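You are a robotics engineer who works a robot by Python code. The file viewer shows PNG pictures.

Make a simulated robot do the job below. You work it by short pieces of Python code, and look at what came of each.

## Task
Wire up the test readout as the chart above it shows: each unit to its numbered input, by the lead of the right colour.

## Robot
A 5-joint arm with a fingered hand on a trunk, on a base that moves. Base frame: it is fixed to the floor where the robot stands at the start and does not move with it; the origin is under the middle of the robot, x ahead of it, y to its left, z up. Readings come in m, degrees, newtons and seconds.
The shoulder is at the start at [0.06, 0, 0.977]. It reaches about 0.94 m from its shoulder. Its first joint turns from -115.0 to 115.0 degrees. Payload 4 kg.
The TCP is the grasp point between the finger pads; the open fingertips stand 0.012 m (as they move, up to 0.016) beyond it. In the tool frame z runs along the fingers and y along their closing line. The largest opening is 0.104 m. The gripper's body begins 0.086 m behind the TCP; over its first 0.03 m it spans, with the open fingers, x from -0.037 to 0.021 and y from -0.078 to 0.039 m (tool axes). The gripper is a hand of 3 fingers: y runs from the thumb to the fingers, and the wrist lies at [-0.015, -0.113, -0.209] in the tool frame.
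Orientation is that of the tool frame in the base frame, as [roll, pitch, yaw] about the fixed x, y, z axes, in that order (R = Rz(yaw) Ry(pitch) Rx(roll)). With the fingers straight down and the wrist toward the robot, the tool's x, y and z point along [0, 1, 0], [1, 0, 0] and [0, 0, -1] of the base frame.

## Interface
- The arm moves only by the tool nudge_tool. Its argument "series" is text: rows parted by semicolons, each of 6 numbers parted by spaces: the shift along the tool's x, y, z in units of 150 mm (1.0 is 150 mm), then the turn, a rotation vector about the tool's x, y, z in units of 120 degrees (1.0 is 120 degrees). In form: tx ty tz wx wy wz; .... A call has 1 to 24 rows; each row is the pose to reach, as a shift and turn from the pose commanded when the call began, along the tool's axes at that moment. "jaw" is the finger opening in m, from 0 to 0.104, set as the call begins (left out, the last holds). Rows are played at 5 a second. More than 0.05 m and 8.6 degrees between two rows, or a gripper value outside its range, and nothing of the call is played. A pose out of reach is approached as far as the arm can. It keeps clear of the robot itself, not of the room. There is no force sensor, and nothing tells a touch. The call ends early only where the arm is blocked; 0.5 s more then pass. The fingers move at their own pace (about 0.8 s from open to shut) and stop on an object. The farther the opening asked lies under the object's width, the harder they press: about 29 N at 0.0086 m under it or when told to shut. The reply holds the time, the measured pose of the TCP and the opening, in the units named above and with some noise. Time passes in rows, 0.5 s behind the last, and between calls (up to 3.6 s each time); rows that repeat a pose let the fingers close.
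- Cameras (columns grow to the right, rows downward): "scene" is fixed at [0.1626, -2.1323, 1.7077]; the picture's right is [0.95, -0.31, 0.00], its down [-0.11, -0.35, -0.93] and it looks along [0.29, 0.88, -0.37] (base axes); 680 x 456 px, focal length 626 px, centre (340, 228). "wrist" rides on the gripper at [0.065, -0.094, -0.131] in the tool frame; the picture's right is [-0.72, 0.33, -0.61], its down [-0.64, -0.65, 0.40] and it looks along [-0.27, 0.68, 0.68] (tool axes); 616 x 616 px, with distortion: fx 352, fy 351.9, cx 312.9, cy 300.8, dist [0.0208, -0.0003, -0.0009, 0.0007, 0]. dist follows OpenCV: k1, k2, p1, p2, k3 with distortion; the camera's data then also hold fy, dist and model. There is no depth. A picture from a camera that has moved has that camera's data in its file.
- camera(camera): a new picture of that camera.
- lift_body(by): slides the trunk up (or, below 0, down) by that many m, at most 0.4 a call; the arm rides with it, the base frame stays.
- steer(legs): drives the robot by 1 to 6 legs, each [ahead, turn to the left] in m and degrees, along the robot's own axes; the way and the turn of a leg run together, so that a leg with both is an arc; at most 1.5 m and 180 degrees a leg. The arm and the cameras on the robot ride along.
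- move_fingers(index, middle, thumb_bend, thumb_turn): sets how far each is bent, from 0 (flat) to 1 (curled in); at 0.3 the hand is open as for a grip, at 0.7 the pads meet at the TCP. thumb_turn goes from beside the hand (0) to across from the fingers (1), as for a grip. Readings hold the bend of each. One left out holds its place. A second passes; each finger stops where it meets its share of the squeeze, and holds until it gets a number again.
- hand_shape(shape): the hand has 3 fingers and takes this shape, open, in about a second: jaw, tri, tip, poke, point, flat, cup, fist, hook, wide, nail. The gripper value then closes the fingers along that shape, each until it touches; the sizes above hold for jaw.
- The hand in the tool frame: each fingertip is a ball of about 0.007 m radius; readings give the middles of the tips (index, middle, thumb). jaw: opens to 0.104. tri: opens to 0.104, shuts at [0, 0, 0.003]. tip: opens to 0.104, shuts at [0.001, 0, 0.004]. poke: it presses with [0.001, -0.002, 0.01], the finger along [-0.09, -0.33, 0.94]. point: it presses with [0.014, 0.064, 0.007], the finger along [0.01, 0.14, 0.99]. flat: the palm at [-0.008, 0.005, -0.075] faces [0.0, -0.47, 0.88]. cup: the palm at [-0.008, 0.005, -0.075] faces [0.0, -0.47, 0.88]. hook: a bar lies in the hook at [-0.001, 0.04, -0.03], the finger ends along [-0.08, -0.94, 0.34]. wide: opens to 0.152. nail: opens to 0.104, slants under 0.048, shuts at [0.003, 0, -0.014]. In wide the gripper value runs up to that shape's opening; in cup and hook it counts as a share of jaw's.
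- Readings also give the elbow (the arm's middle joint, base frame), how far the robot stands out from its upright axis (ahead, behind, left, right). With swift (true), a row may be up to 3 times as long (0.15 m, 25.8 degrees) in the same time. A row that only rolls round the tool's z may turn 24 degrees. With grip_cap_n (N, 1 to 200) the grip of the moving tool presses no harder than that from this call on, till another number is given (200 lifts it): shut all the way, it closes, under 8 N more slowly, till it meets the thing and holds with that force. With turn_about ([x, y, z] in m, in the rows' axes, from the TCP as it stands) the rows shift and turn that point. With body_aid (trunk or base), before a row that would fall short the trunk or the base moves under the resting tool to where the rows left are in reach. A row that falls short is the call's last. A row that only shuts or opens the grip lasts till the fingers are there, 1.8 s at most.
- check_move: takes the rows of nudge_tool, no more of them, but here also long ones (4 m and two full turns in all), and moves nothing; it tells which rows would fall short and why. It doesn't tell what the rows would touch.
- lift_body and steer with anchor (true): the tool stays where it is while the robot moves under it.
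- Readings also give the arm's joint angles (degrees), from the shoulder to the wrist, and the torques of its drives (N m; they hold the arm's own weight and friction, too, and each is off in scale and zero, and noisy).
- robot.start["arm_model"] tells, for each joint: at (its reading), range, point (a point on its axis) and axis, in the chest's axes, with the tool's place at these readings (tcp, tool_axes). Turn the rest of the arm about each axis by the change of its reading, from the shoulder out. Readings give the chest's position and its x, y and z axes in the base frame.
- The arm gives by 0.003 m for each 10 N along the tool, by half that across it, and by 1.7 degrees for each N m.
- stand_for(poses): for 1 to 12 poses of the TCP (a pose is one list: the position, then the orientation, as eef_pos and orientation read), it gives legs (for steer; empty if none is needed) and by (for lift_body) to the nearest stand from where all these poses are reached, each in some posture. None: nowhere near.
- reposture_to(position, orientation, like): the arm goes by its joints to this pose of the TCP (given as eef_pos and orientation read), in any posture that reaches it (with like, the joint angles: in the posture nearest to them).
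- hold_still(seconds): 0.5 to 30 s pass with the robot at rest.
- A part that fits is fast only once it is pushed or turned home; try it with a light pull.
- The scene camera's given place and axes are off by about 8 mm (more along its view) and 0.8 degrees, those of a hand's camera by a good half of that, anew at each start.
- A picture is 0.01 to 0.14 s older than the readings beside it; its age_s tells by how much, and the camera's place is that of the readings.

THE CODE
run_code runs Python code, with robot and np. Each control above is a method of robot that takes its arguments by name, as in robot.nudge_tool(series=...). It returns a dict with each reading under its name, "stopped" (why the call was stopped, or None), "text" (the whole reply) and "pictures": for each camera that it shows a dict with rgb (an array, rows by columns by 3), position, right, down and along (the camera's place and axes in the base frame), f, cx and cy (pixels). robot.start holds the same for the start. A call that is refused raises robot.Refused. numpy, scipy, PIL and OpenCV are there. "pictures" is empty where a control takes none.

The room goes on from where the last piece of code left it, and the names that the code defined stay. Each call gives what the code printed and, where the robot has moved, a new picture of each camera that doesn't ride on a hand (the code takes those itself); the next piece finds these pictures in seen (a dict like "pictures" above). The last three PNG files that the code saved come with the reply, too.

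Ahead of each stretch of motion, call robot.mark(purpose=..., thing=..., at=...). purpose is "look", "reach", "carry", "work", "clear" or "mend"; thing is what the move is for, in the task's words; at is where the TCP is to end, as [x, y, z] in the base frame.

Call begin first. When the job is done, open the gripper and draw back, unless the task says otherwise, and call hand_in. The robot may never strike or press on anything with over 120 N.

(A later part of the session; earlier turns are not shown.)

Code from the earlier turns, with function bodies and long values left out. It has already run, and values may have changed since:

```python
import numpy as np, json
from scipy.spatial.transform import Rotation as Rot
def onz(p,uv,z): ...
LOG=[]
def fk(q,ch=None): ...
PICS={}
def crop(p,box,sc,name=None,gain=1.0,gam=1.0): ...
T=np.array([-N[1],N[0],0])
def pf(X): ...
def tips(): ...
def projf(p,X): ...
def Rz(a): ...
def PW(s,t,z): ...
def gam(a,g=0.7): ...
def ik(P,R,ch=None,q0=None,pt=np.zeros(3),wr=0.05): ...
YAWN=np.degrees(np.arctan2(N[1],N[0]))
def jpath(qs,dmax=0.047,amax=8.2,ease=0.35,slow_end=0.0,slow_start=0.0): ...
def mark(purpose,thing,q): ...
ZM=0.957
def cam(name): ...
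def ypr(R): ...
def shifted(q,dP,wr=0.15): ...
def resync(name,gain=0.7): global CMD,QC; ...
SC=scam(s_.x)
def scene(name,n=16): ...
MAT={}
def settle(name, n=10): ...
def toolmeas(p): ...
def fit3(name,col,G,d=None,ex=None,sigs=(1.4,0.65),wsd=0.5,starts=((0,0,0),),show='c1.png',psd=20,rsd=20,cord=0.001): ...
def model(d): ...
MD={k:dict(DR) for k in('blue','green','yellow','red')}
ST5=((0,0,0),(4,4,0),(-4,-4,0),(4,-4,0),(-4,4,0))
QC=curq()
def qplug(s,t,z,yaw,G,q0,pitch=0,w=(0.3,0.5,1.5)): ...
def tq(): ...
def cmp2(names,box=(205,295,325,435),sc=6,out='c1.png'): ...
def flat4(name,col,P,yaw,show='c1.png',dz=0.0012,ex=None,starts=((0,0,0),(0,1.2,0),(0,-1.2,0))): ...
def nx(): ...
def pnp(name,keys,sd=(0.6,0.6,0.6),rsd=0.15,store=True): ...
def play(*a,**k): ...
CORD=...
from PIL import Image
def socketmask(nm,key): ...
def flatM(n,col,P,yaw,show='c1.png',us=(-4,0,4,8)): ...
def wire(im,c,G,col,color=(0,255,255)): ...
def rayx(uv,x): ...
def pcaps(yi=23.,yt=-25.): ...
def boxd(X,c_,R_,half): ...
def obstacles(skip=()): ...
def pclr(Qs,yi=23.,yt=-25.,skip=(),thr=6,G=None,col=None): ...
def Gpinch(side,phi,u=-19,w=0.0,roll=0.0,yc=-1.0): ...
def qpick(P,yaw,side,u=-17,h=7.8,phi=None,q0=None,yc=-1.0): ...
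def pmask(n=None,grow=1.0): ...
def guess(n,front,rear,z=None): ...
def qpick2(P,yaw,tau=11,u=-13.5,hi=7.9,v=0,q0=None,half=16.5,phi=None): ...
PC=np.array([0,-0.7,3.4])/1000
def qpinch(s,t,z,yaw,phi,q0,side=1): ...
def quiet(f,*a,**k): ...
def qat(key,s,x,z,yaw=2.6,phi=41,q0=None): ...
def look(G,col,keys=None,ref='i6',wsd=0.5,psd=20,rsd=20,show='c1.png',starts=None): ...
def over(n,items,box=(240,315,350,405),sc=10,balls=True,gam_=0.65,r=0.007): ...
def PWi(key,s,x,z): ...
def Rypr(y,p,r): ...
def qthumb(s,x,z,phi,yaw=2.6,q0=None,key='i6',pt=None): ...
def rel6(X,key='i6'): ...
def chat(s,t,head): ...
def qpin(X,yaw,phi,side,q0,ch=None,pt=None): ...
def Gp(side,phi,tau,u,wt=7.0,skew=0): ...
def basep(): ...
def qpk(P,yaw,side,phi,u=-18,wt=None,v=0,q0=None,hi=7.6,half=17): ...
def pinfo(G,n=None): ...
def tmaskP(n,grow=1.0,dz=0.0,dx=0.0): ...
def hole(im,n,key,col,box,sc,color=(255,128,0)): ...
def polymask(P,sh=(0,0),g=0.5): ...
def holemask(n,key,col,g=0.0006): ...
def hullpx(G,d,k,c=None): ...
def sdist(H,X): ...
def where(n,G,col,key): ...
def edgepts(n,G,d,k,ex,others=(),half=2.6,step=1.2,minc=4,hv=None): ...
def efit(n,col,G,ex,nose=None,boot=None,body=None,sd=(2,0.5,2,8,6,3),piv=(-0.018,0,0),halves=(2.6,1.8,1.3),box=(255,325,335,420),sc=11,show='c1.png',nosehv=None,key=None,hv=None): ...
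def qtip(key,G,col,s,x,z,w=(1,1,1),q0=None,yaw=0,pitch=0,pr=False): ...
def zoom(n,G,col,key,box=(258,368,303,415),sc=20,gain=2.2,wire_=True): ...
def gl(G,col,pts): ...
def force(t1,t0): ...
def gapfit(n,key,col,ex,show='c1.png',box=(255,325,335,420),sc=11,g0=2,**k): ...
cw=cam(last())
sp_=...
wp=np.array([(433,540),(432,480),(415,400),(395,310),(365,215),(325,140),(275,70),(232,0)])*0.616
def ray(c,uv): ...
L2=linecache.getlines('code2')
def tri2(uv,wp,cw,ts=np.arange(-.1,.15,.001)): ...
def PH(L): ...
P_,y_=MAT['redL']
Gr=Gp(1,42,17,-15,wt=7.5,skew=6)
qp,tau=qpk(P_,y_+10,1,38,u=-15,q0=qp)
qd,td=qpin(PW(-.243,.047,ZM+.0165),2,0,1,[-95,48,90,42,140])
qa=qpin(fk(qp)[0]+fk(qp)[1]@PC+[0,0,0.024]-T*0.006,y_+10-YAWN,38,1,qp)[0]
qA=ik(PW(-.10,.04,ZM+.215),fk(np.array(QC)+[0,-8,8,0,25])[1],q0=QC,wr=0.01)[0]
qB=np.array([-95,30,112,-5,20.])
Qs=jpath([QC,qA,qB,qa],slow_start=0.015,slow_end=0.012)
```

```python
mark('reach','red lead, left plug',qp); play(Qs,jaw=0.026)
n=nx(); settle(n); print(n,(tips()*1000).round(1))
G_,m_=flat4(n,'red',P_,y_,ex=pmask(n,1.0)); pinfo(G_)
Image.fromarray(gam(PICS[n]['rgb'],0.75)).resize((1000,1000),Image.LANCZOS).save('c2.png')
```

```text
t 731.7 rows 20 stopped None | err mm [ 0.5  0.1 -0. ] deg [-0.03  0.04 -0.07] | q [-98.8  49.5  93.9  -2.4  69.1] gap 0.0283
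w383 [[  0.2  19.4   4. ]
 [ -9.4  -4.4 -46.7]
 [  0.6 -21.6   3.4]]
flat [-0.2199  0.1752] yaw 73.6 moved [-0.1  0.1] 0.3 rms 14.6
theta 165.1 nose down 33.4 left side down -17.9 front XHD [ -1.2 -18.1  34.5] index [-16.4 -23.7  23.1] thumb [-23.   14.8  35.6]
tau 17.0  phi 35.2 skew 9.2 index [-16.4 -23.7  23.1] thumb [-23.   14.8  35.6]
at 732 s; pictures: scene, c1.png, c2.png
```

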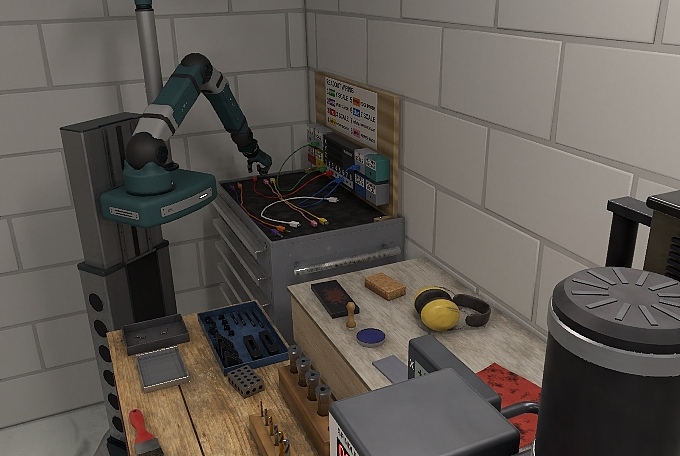

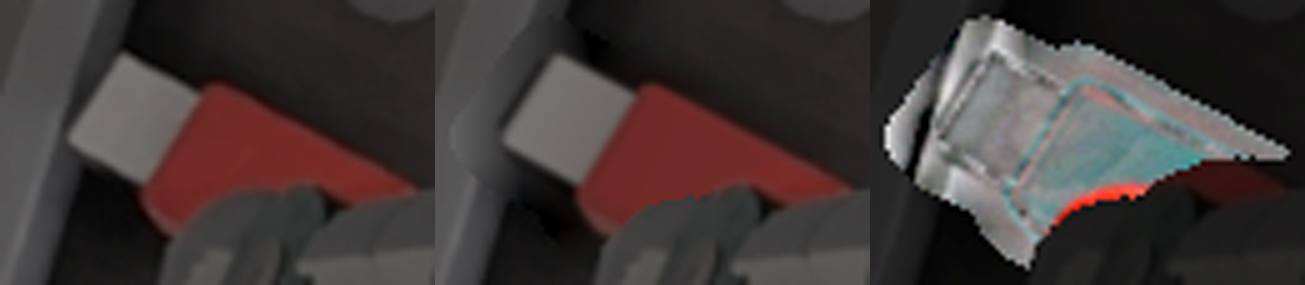

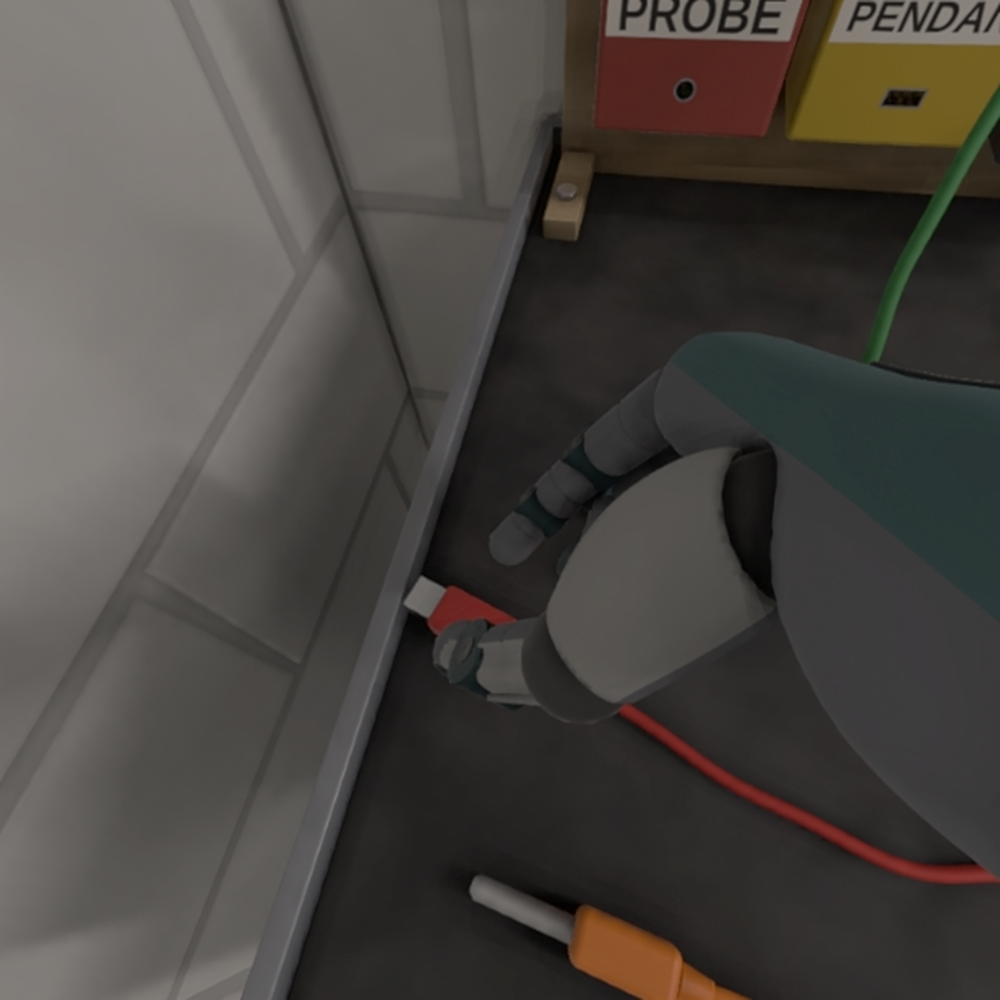

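```python
TI=np.array([0.3,12.8,4.2])/1000; TT=np.array([0.2,-14.0,2.6])/1000; TM=(TI+TT)/2
def qpk(P,yaw,side,phi,dy=0,u=-18,v=0,wi=0.5,q0=None,pr=True):
    "shut pinch on a plug on the mat; the closing line is yawed by dy against the plug; the lower tip's middle wi over the plug's axis"
    X=P+Rz(yaw)@[u/1000,v/1000,0]; X[2]=ZM+.010; q=QC if q0 is None else q0
    for _ in range(3):
        q,tau=qpin(X,yaw+dy-YAWN,phi,side,q,pt=TM); R=fk(q)[1]; X[2]=ZM+(7.2+wi)/1000+abs((R@(TI-TM))[2])
    Pq,R=fk(q); f=lambda A:(Rz(yaw).T@(Pq+R@A-np.r_[P[:2],ZM+.0072])*1000).round(1)
    if pr: print('q',q.round(1),'tau %.1f'%tau,'index',f(TI),'thumb',f(TT))
    return q
P_,y_=m_; MAT['redL']=m_; resync(n,0.7)
for dy,phi in ((10,46),(11,44),(12,42),(13,38)):
    q_=qpk(P_,y_,1,phi,dy,u=-14,q0=qp); print(pclr([q_],13,-14,thr=5,skip=('redL','rimL')))
```

```text
q [-99.4  53.6  97.2 -18.1  72.4] tau 13.4 index [-11.2 -12.6   0.5] thumb [-16.8  12.6   7.7]
[(-1.7, 'mid3', 'pinkL', 0), (-0.7, 'mid2', 'pinkL', 0), (0.5, 'idx1', 'mat', 0)]
q [-99.4  53.4  96.4 -15.8  70.3] tau 12.9 index [-11.  -12.6   0.5] thumb [-17.   12.6   7.6]
[(-0.8, 'mid3', 'pinkL', 0), (0.2, 'mid2', 'pinkL', 0), (0.5, 'idx1', 'mat', 0)]
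q [-99.3  53.2  95.5 -13.4  68.2] tau 12.7 index [-10.7 -12.5   0.5] thumb [-17.3  12.5   7.5]
[(0.2, 'mid3', 'pinkL', 0), (0.5, 'idx1', 'mat', 0), (1.2, 'mid2', 'pinkL', 0)]
q [-99.4  53.   93.1  -7.1  65.6] tau 13.7 index [-10.6 -12.4   0.5] thumb [-17.4  12.4   8. ]
[(0.5, 'idx1', 'mat', 0), (2.4, 'mid3', 'pinkL', 0), (3.4, 'mid2', 'pinkL', 0)]
at 732 s; pictures: none, as the robot has not moved
```

```python
qp=qpk(P_,y_,1,41,12,u=-14,q0=qp)
def up(q,h): return shifted(q,[0,0,h/1000])
play([up(qp,12),up(qp,4),up(qp,1.0)],jaw=0.023)
n=nx(); settle(n); Pt,Rt=toolmeas(PICS[n]); G_,m2=flat4(n,'red',P_,y_,ex=pmask(n,1.0)); pinfo(G_); print(tq())
crop(PICS[n],(210,300,390,460),5,'c2.png',gam=0.7)
```

```text
q [-99.3  53.1  94.9 -11.5  67.9] tau 13.2 index [-10.8 -12.5   0.5] thumb [-17.2  12.5   7.7]
t 732.8 rows 3 stopped None | err mm [-0.7 -0.4  1.3] deg [-0.16  0.25 -0.02] | q [-99.4  52.8  94.8 -10.9  68. ] gap 0.0209
settled after 3
flat [-0.221   0.1735] yaw 66.8 moved [-2.   0.6] -6.9 rms 12.4
theta 173.4 nose down 39.6 left side down -14.7 front XHD [ 5.4 -6.4 14.3] index [ -7.1 -17.6   1.9] thumb [-18.6  18.2  12.2]
tau 14.2  phi 36.3 skew 18.2 index [ -7.1 -17.6   1.9] thumb [-18.6  18.2  12.2]
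[  1.37 -19.92  -4.61  -0.59  -0.29]
at 733 s; pictures: scene, c1.png, c2.png
```

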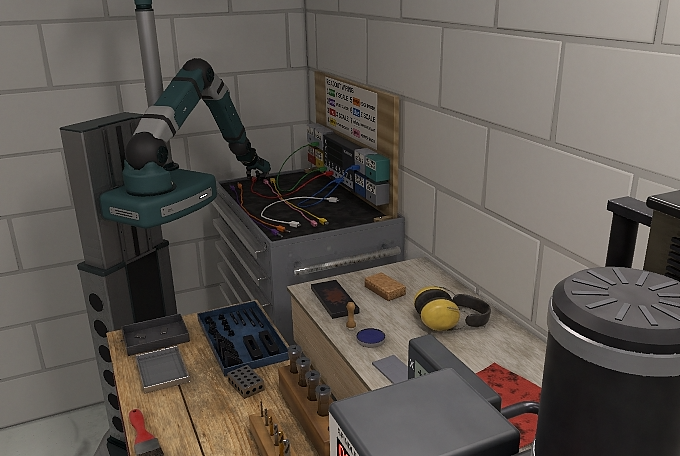

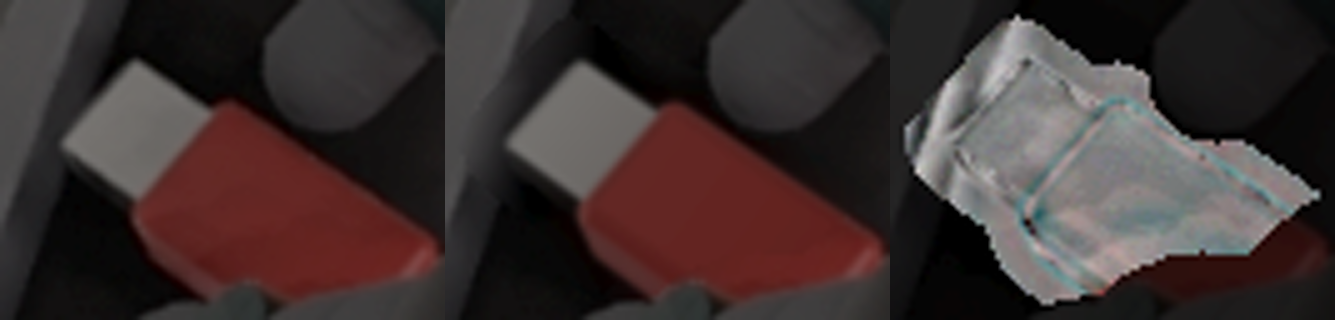

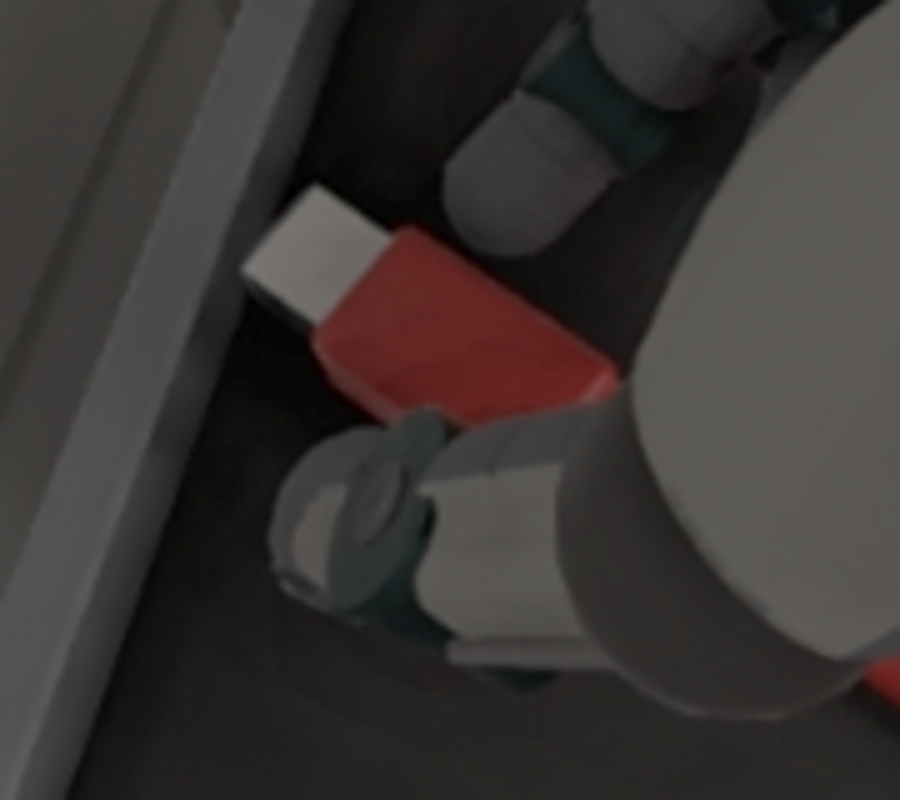

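```python
Image.fromarray(gam(PICS[n]['rgb'],0.6)).resize((1232,1232),Image.LANCZOS).save('c2.png')
scene('s96',n=24); Image.fromarray(np.hstack([np.array(crop(PICS[k],(232,150,292,200),14,gam=0.6)) for k in ('s95','s96')])).save('c1.png')
print((tips()*1000).round(1)); MAT['redL']=m2
Pt,Rt=toolmeas(PICS[n])
for nm,A,B,r in pcaps(17.5,-20): print(nm,((pf(Pt+Rt@A)-[0,0,ZM])*1000).round(0),((pf(Pt+Rt@B)-[0,0,ZM])*1000).round(0),r)
```

```text
[[ -0.6  17.    3.3]
 [ -9.4  -4.4 -46.7]
 [  0.8 -21.9   2.7]]
idx1 [-207.  161.    9.] [-203.  152.   23.] 0.0072
idx2 [-203.  152.   23.] [-196.  137.   44.] 0.0083
idx3 [-196.  137.   44.] [-186.  118.   70.] 0.0095
th1 [-243.  164.   18.] [-245.  151.   33.] 0.0078
th2 [-245.  151.   33.] [-251.  130.   59.] 0.009800000000000001
th3 [-251.  130.   59.] [-251.   99.   95.] 0.015
mid1 [-223.  122.   47.] [-228.  132.   32.] 0.0075
mid2 [-228.  132.   32.] [-204.  125.   26.] 0.0085
mid3 [-204.  125.   26.] [-191.   94.   53.] 0.0095
palmI [-187.  109.   78.] [-249.   90.  111.] 0.014
palmM [-189.   86.   62.] [-252.   70.   95.] 0.015
flange [-265.   64.  117.] [-294.   35.  161.] 0.033
wrist [-311.   18.  186.] [-311.   18.  187.] 0.046
cam [-290.  120.  182.] [-294.  118.  189.] 0.016
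stalk [-274.   84.  145.] [-287.  115.  175.] 0.006
at 733 s; pictures: c2.png, c1.png
```

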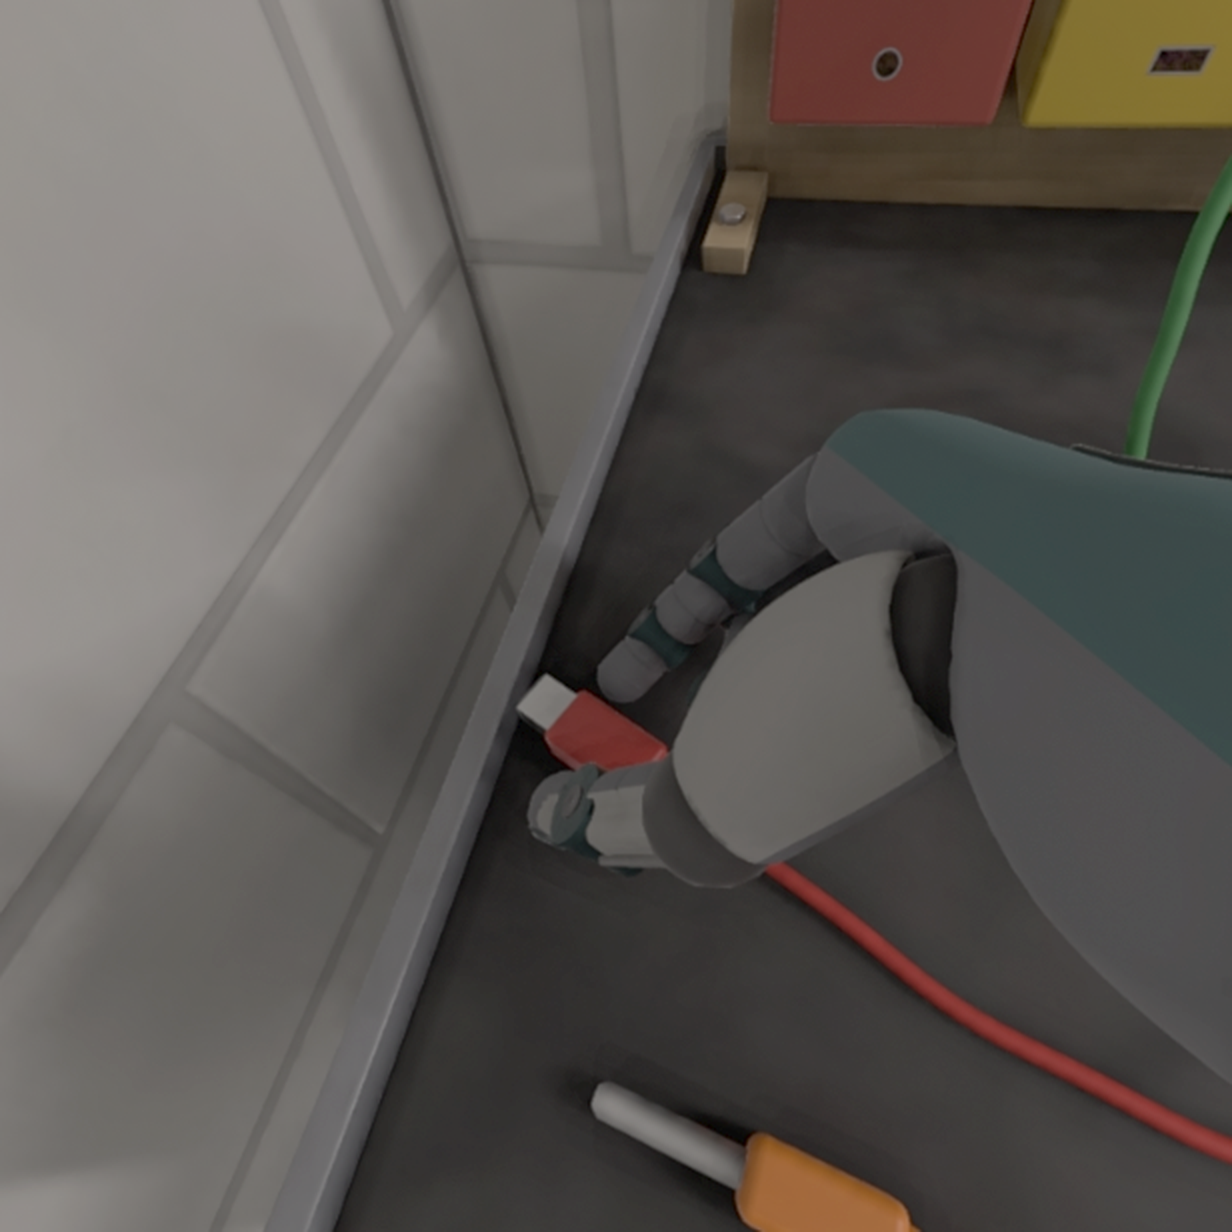

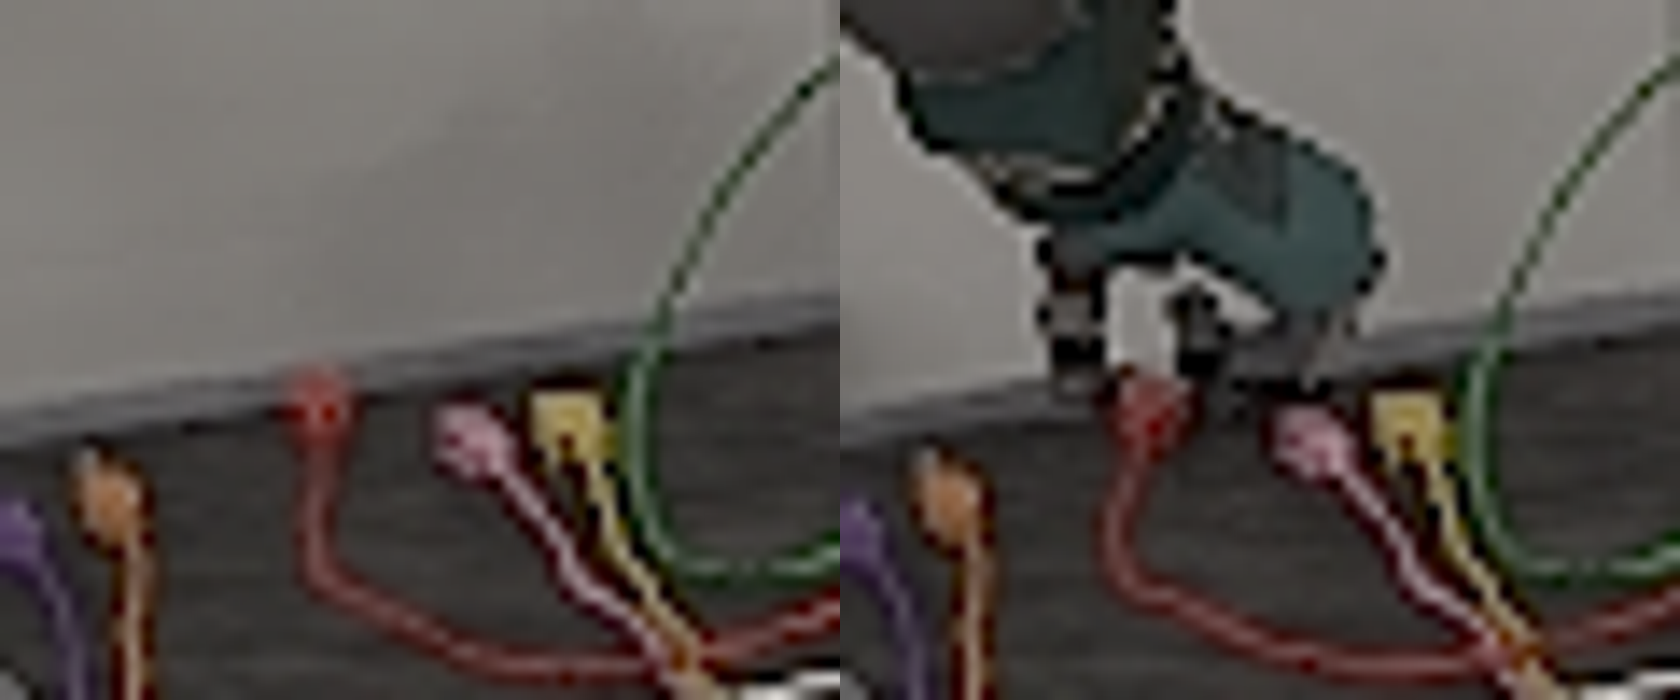

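```python
tprev=np.array(LOG[-2]['joint torques'])[[0,1,3,5,6]]; print(tprev,tq(),force(tq(),tprev))
Pt,Rt=pnp(n,['EDG','HND'],sd=(1.2,1.2,1.2),rsd=0.2,store=False); print([((pf(Pt+Rt@X)-[0,0,ZM])*1000).round(1) for X in tips()])
for l in LOG[-3:]: print(l['bend'],l['finger_gap'],(np.array(l['fingertips'])*1000).round(1).tolist())
cmp2(['w349','w383',n],box=(230,300,380,440),sc=4,out='c1.png')
```

```text
[  1.15 -22.73  -6.27  -1.01  -0.19] [  1.37 -19.92  -4.61  -0.59  -0.29] [-1.   0.7  4.4]
pnp [-0.17 -0.16 -0.03  0.02  0.   -0.03] res px [-0.01 -0.01  0.01  0.01]
[array([-207.8,  159.8,    9.1]), array([-224.2,  121.6,   45.3]), array([-245.2,  163.4,   19.5])]
[0.59, 0.94, 0.59, 1.0] 0.0302 [[0.3, 20.8, 2.7], [-7.7, -4.0, -49.9], [-0.2, -22.5, 3.4]]
[0.59, 0.93, 0.59, 1.0] 0.0283 [[0.2, 19.4, 4.0], [-9.4, -4.4, -46.7], [0.6, -21.6, 3.4]]
[0.61, 0.93, 0.61, 1.0] 0.0209 [[-0.6, 17.0, 3.3], [-9.4, -4.4, -46.7], [0.8, -21.9, 2.7]]
at 733 s; pictures: c1.png
```

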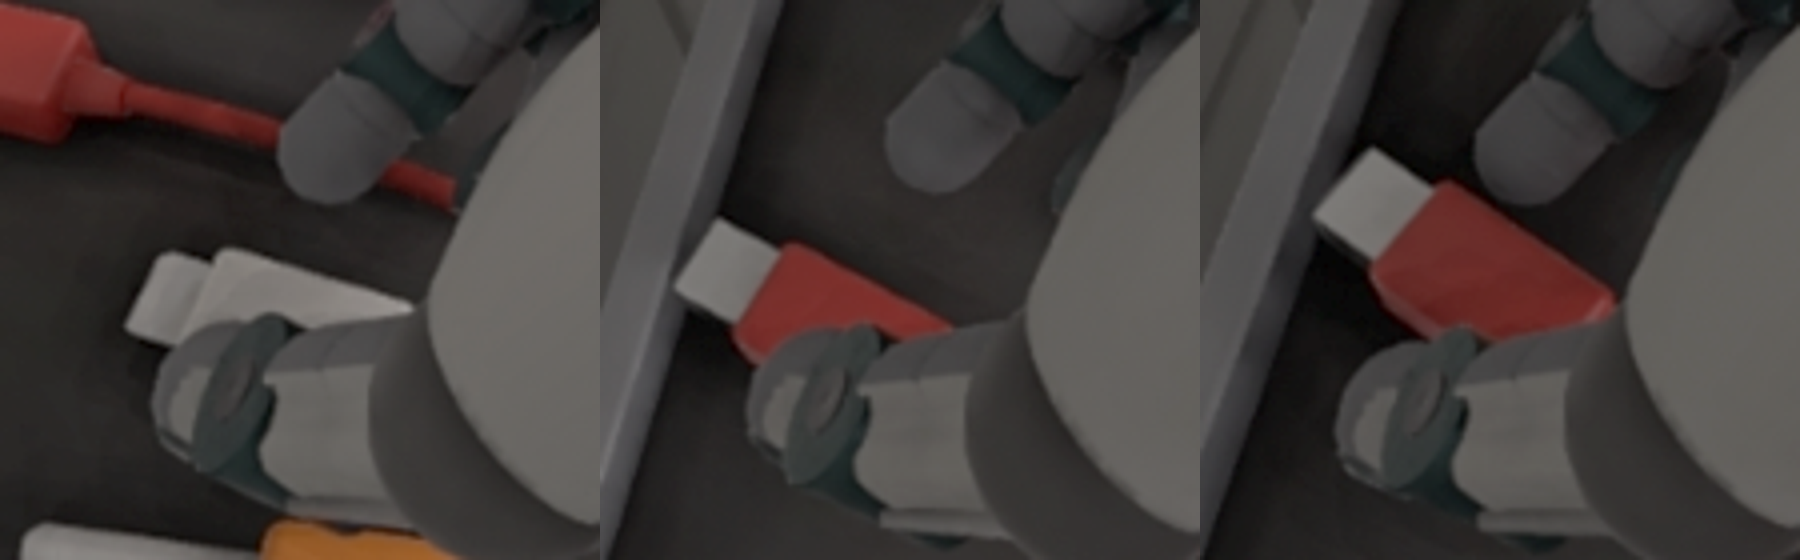

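```python
P_,y_=m2
qp=qpk(P_,y_,1,34,25,u=-14.5,v=0.3,q0=qp); print(pclr([qp],17,-20,thr=8,skip=('rimL',)))
qh=(np.array(QC)+qp)/2
play([up(qh,2),up(qp,1.0)])
n=nx(); settle(n); Pt,Rt=toolmeas(PICS[n]); G_,m3=flat4(n,'red',P_,y_,ex=pmask(n,1.0)); pinfo(G_); print(tq(),(tips()*1000).round(1))
crop(PICS[n],(210,300,390,460),5,'c2.png',gam=0.7)
```

```text
q [-99.5  52.7  92.6  -5.7  57.9] tau 10.5 index [ -8.5 -11.3   0.5] thumb [-20.5  11.9   6.6]
[(-0.3, 'idx1', 'mat', 0), (-0.2, 'idx1', 'redL', 0), (1.7, 'th1', 'redL', 0), (5.3, 'mid3', 'pinkL', 0), (5.9, 'th1', 'mat', 0), (6.3, 'mid2', 'pinkL', 0)]
t 733.8 rows 2 stopped None | err mm [-0.9 -0.6  0.5] deg [-0.09  0.09  0.03] | q [-99.5  52.5  92.6  -5.4  57.9] gap 0.0232
settled after 2
flat [-0.2218  0.1731] yaw 67.0 moved [-0.6  0.6] 0.2 rms 12.3
theta -175.5 nose down 37.0 left side down -13.9 front XHD [ 9.  -2.8 15. ] index [ -5.7 -16.5   1.4] thumb [-22.4  18.5   8.1]
tau 11.6  phi 29.1 skew 24.3 index [ -5.7 -16.5   1.4] thumb [-22.4  18.5   8.1]
[  1.6  -20.3   -4.92  -0.38  -0.21] [[  1.   18.9   3.8]
 [ -9.4  -4.4 -46.7]
 [  0.2 -20.4   4. ]]
at 734 s; pictures: scene, c1.png, c2.png
```

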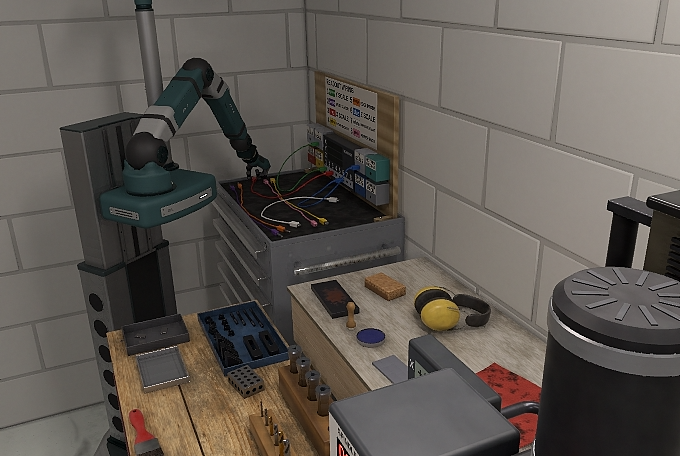

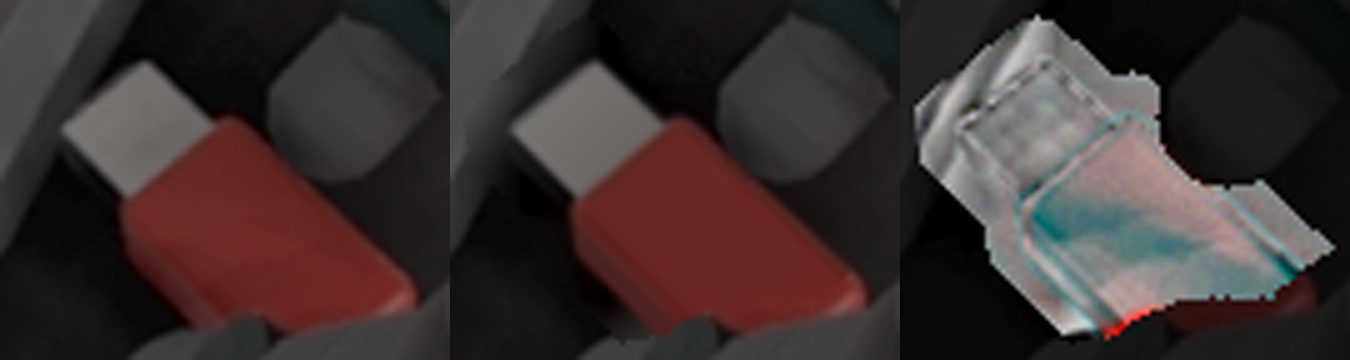

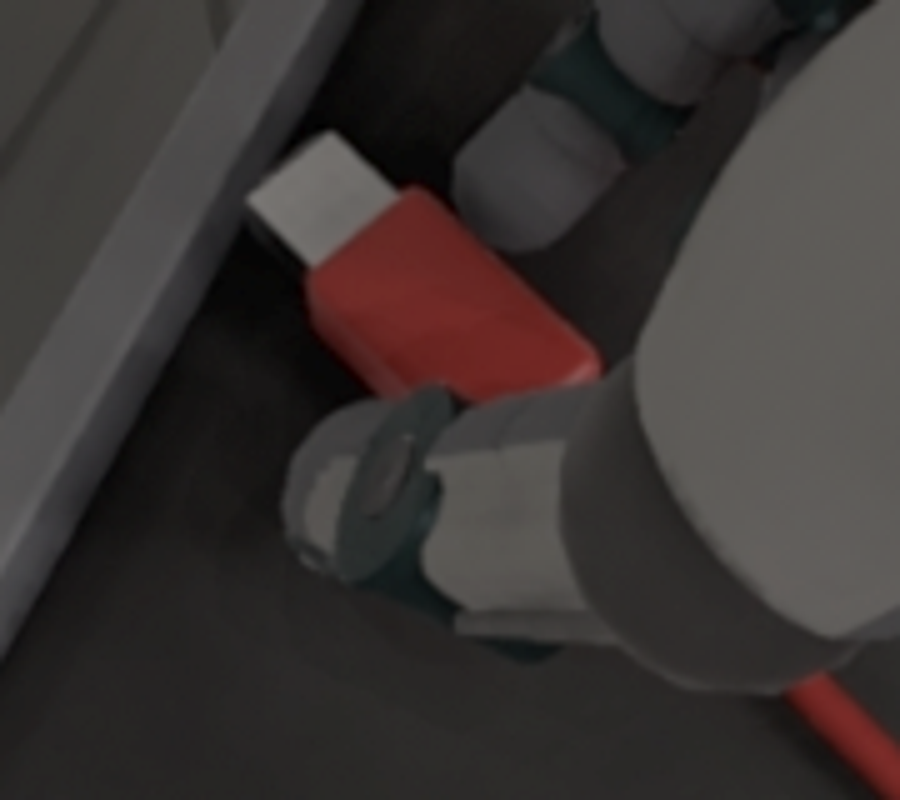

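```python
play([up(QC,-0.3)],jaw=0.0,cap=6,hold=2)
n=nx(); settle(n); print(tq(),(tips()*1000).round(1))
G_,m4=flat4(n,'red',m3[0],m3[1]+10,ex=tmaskP(n)); pinfo(G_)
crop(PICS[n],(210,300,390,460),5,'c2.png',gam=0.7)
```

```text
t 735.2 rows 3 stopped None | err mm [-1.  -1.4  0. ] deg [-0.11  0.19  0.02] | q [-99.6  52.5  92.6  -5.3  58. ] gap 0.0117
settled after 3
[  1.1  -21.11  -5.94  -0.78  -0.22] [[  0.3  15.1   3.8]
 [ -8.8  -2.3 -54.7]
 [  0.2 -12.8   3.4]]
flat [-0.223   0.1738] yaw 75.0 moved [0.3 1.3] -2.0 rms 12.9
theta 175.3 nose down 34.2 left side down -18.6 front XHD [10.4 -3.9 14.7] index [-10.7 -13.4   1.1] thumb [-18.9  12.7   6.6]
tau 11.2  phi 30.7 skew 16.5 index [-10.7 -13.4   1.1] thumb [-18.9  12.7   6.6]
at 735 s; pictures: scene, c1.png, c2.png
```

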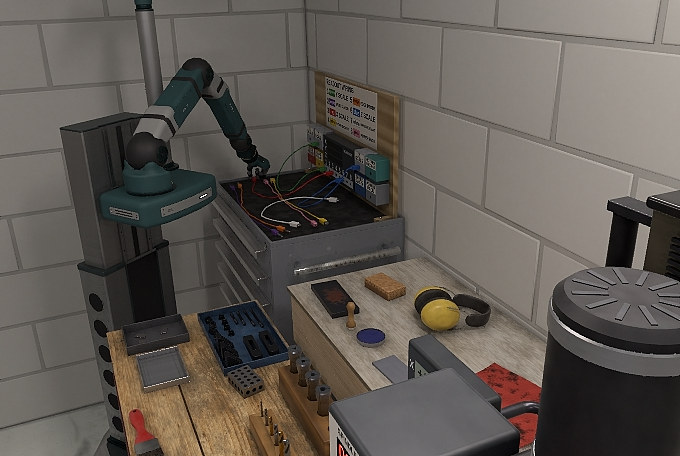

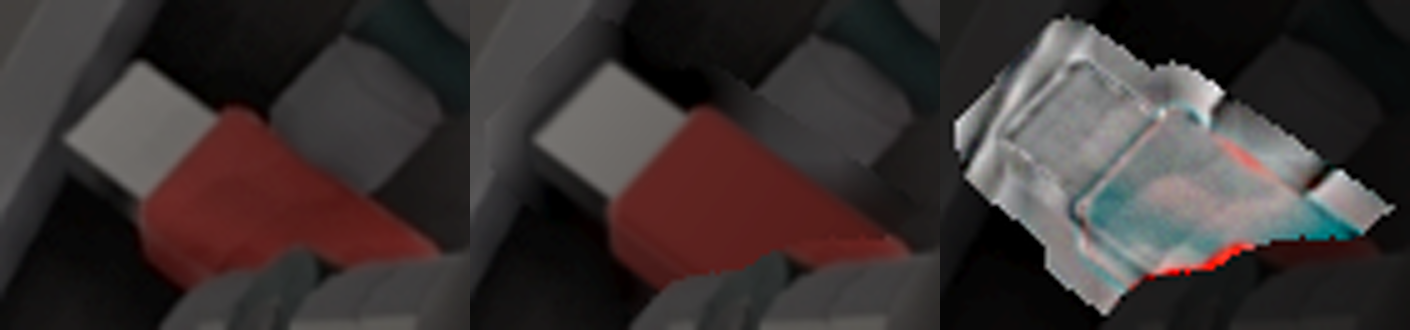

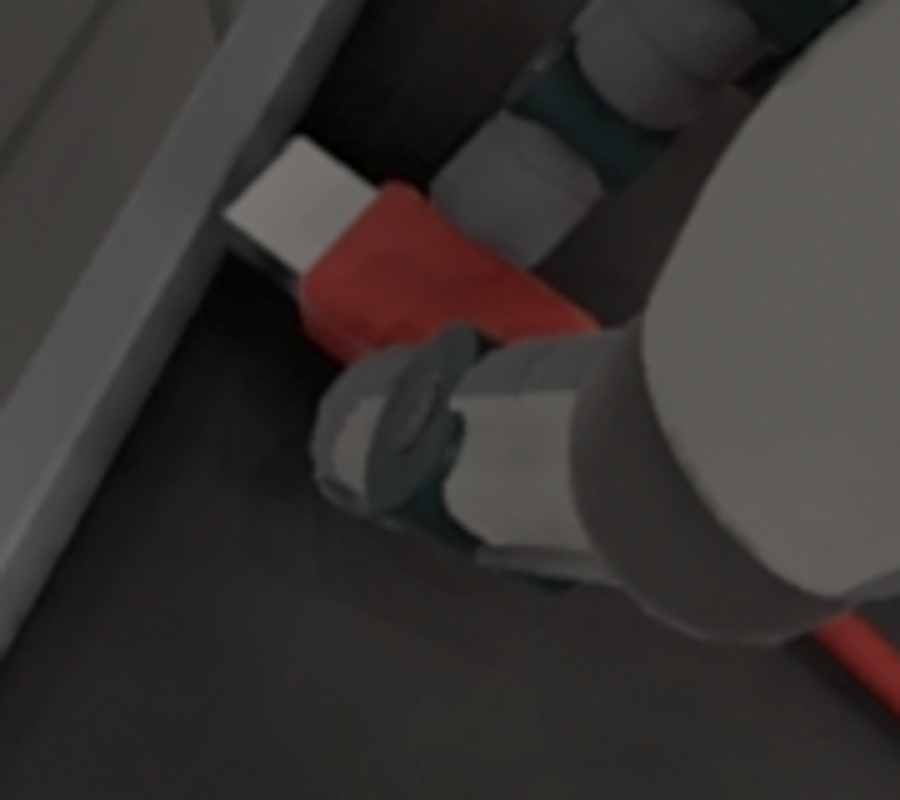

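```python
Gr=G_
def pivot(G,a):
    ax=(TI-TT)/np.linalg.norm(TI-TT); Rr=Rot.from_rotvec(ax*np.radians(a)).as_matrix(); return TM+Rr@(G[0]-TM),Rr@G[1]
def lowest(q,G,col):
    P,R=fk(q); V=P+(G[0]+np.vstack([m['V'] for m in model(MD[col])[:2]])@G[1].T)@R.T; return (V[:,2].min()-ZM)*1000
def setdown(G,col,s,t,yaw,side,phi,q0,hi=9.6):
    yc=yaw; q=q0
    for _ in range(4):
        X=PW(s,t,ZM+.017)
        for _ in range(2): q,tau=qpin(X,yc,phi,side,q,pt=TM); X[2]=ZM+hi/1000+abs((fk(q)[1]@(TI-TM))[2])
        As=np.arange(-50,50,1.); lo=np.array([lowest(q,pivot(G,a),col) for a in As]); ok=As[lo>=1.2]; a=ok[np.argmin(np.abs(ok))] if len(ok) else As[np.argmax(lo)]
        Gq=pivot(G,a); e=ypr(Rz(YAWN).T@fk(q)[1]@Gq[1]); yc+=yaw-e[0]
    print('q',q.round(1),'line yaw %.1f tau %.1f pivot %.0f'%(yc,tau,a),'ypr before',ypr(Rz(YAWN).T@fk(q)[1]@G[1]),'after',e,'front',pf(fk(q)[0]+fk(q)[1]@Gq[0]).round(3)); return q
for phi in (10,0,-8): qd=setdown(Gr,'red',-.243,.047,4,1,phi,[-95,48,90,42,120])
qd=setdown(Gr,'red',-.243,.047,4,1,0,[-95,48,90,42,120])
q1=qpin(PW(-.228,.150,ZM+.035),86,32,1,QC,pt=TM)[0]; q2=qpin(PW(-.238,.10,ZM+.055),55,15,1,q1,pt=TM)[0]
Qs=jpath([QC,q1,q2,up(qd,16),qd],dmax=0.03,slow_start=0.006,slow_end=0.003,amax=6); print(len(Qs),pclr(Qs,13,-14,thr=12,skip=('redL','rimL'),G=Gr,col='red'))
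```

```text
q [-94.5  44.6  97.6  28.8 124.7] line yaw 12.0 tau 41.7 pivot 13 ypr before [12.9 26.2 27.7] after [ 4.  17.1 28.5] front [-0.23   0.049  0.97 ]
q [-94.   48.8  87.3  43.9 115.3] line yaw 14.5 tau 37.0 pivot 24 ypr before [19.2 34.2 22.7] after [ 4.  16.  23.8] front [-0.23   0.049  0.97 ]
q [-93.7  53.2  78.2  55.6 108.6] line yaw 16.2 tau 34.5 pivot 33 ypr before [24.2 40.9 20.5] after [ 4.  15.  21.4] front [-0.229  0.048  0.969]
q [-94.   48.8  87.3  43.9 115.3] line yaw 14.5 tau 37.0 pivot 24 ypr before [19.2 34.2 22.7] after [ 4.  16.  23.8] front [-0.23   0.049  0.97 ]
17 [(-2.5, 'nose', 'mat', 16), (0.2, 'plug', 'mat', 16), (2.3, 'idx1', 'mat', 16), (9.4, 'th1', 'mat', 0), (9.5, 'mid3', 'pinkL', 0), (10.5, 'mid2', 'pinkL', 0)]
at 735 s; pictures: none, as the robot has not moved
```

```python
qd=setdown(Gr,'red',-.243,.047,4,1,4,qd)
Qs=jpath([QC,q1,q2,up(qd,16),qd],dmax=0.03,slow_start=0.006,slow_end=0.003,amax=6)
mark('carry','red lead, left plug: lay it pointing at the panel',qd); play(Qs); print(tq())
n=nx(); settle(n); Pt,Rt=toolmeas(PICS[n])
Gq=quiet(fit3,n,'red',pivot(Gr,15),ex=tmaskP(n),wsd=2,starts=ST5[:3]); pinfo(Gq); print(ypr(Rz(YAWN).T@Rt@Gq[1]),pf(Pt+Rt@Gq[0])-[0,0,ZM],((pf(Pt+Rt@tips()[0])-[0,0,ZM])*1000).round(1))
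Image.fromarray(gam(PICS[n]['rgb'],0.7)).resize((1000,1000),Image.LANCZOS).save('c2.png')
```

```text
q [-94.2  46.9  91.5  38.  118.5] line yaw 13.9 tau 38.6 pivot 20 ypr before [17.  30.9 24.4] after [ 4.  16.1 25.5] front [-0.23   0.049  0.97 ]
t 739.1 rows 17 stopped None | err mm [-0.2 -0.  -0.3] deg [-0.03  0.02  0.3 ] | q [-94.2  47.   91.4  38.1 118.2] gap 0.0035
[  1.13 -21.88  -6.27  -0.42  -0.21]
settled after 2
tau -0.9  phi 18.1 skew 17.1 index [-12.4  -7.9   4.5] thumb [-18.8   7.    5.3]
[ 9.  21.4 36.4] [-0.2308  0.052   0.0087] [-241.1   41.3   12.3]
at 739 s; pictures: scene, c1.png, c2.png
```

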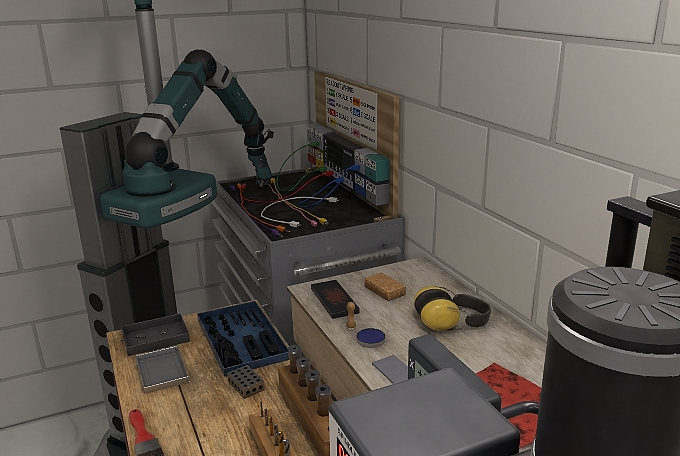

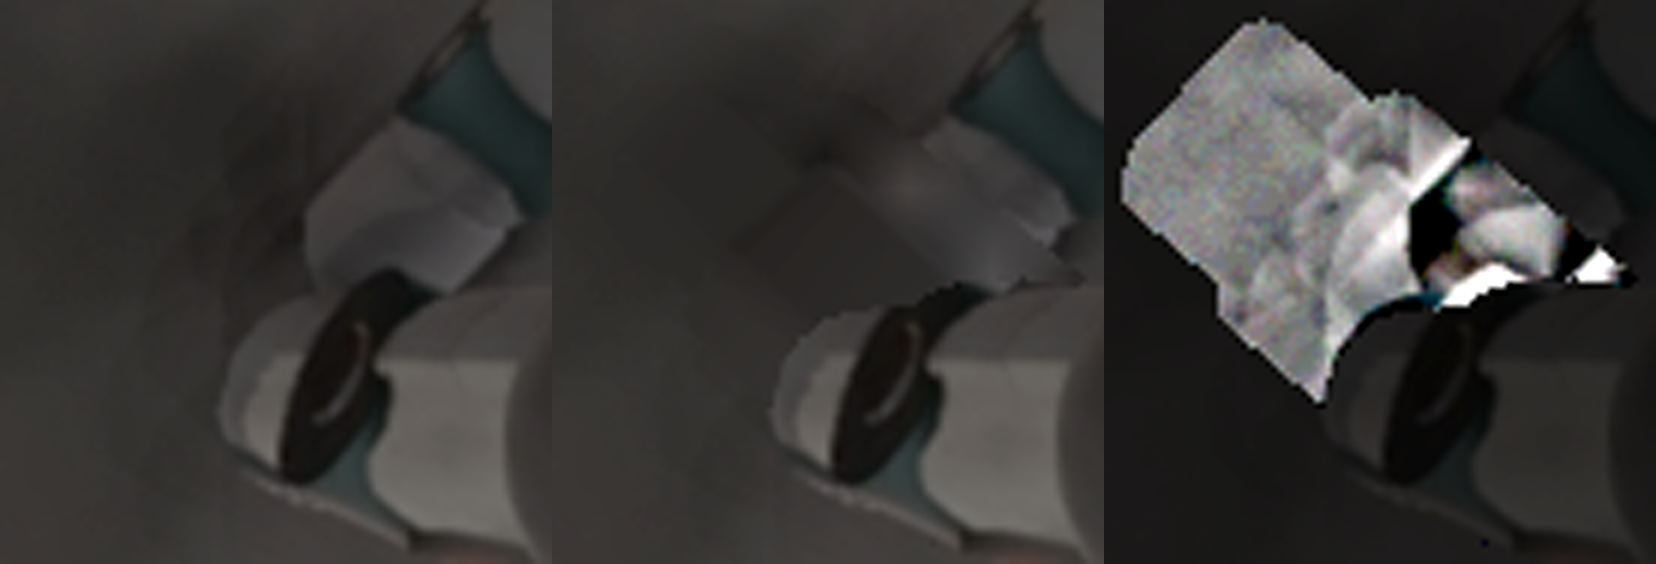

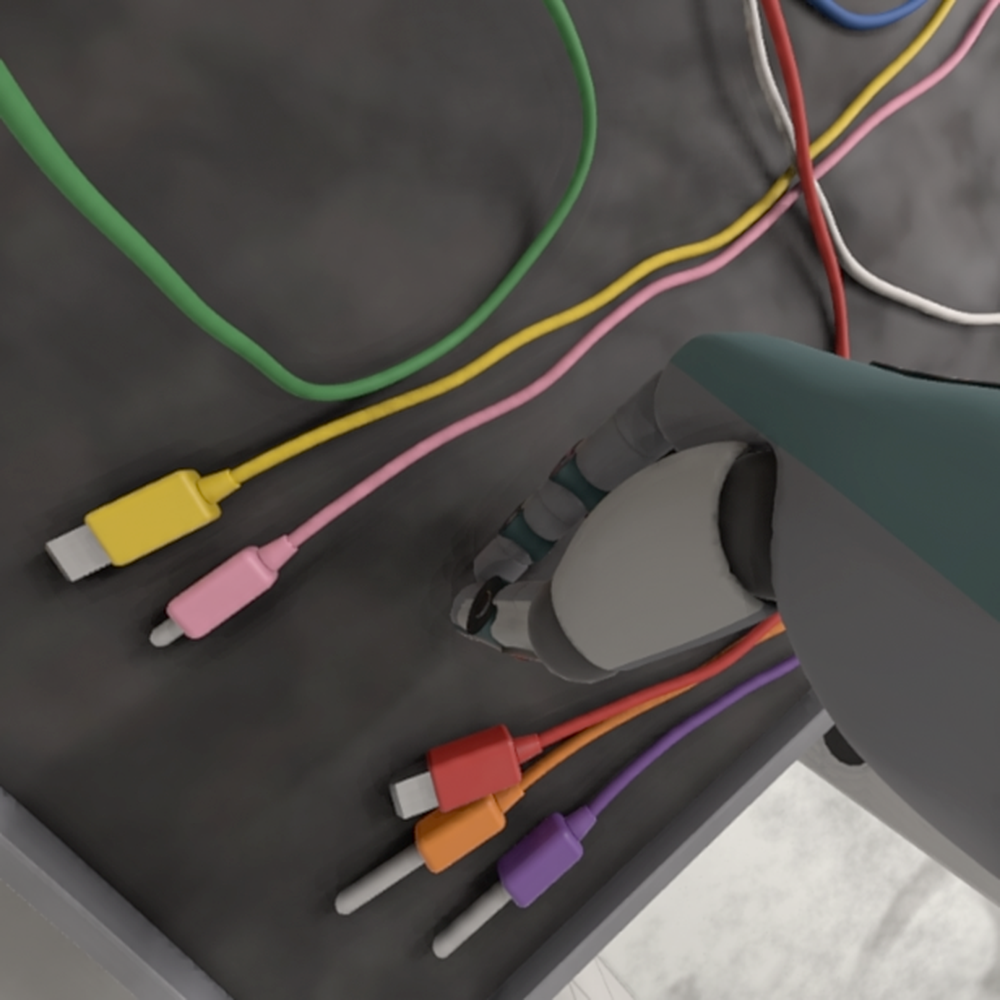

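```python
print(n); Pt,Rt=toolmeas(PICS[n]); c=cam(n)
crop(PICS[n],(190,420,400,600),6,'c2.png',gam=0.7)
def g616(n,fr,re,z=None): return guess(n,np.array(fr)*2*.616,np.array(re)*2*.616,z)
Pr_,yr_=g616(n,(435,787),(515,757),ZM+.011); print(pf(Pr_),yr_-YAWN)
for r0 in (0,20,40):
    G_=(Rt.T@(Pr_-Pt),Rt.T@Rz(yr_)@Rot.from_euler('x',r0,degrees=True).as_matrix())
    Gq=efit(n,'red',G_,np.zeros((616,616),np.uint8),sd=(4,4,3,25,10,10),hv=(1,-1.6,.6),box=(225,430,345,520),sc=8,nosehv=(.33,.33,.33),halves=(3.5,2.6,1.8,1.3)); print(ypr(Rz(YAWN).T@Rt@Gq[1]),(pf(Pt+Rt@Gq[0])-[0,0,ZM]).round(4))
for k,col,fr,re in (('orangeL','orange',(425,852),(497,810)),('purpleL','purple',(510,888),(570,832)),('yellowL','yellow',(100,540),(205,492)),('pinkL','pink',(182,620),(265,562))):
    P_,y_=g616(n,fr,re); old=MAT[k]; MAT[k]=quiet(flat4,n,col,P_,y_,ex=pmask(n),show=None)[1]; print(k,pf(MAT[k][0])[:2].round(4),round(MAT[k][1]-YAWN,1),'was',pf(old[0])[:2].round(4),round(old[1]-YAWN,1))
```

```text
w387
[-0.2846  0.0973  0.9709] 66.73554673676661
efit [ 0.8  0.5 -4.5 -5.  -0.2  0.2 -0.1] sd [0.1 0.3 0.5 4.6 1.3 0.8 0.1] n 106 43 rms px 0.24
tau 57.8  phi 43.2 skew -38.6 index [-35.3 -62.7   0.3] thumb [-26.8 -55.4  12.1]
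[67.  -0.2 -5. ] [-0.2848  0.0982  0.0066]
efit [  0.8  -1.1  -4.4 -24.3   0.4   0.4  -0.1] sd [0.1 0.1 0.6 5.3 1.6 0.4 0.1] n 106 44 rms px 0.27
tau 57.4  phi 43.8 skew -38.5 index [-35.6 -62.6   1.1] thumb [-27.2 -55.3  12.8]
[67.2  0.2 -4.3] [-0.2849  0.0982  0.0064]
efit [ 0.9 -2.4 -2.5 28.9 10.9 -1.1 -0.1] sd [0.1 0.2 1.2 2.5 2.1 0.3 0.1] n 101 41 rms px 0.33
tau -8.8  phi 55.8 skew -34.2 index [-42.2 -20.1  56.1] thumb [-34.8  -5.8  53.6]
[73.   9.  69.5] [-0.2859  0.0985  0.0048]
orangeL [-0.2998  0.1141] 80.5 was [-0.2999  0.1139] 83.1
purpleL [-0.3309  0.102 ] 88.3 was [-0.3324  0.1026] 88.4
yellowL [-0.1651  0.1197] 80.2 was [-0.1648  0.1204] 80.9
pinkL [-0.1953  0.1196] 89.0 was [-0.1957  0.1207] 88.8
at 739 s; pictures: c2.png, c1.png
```

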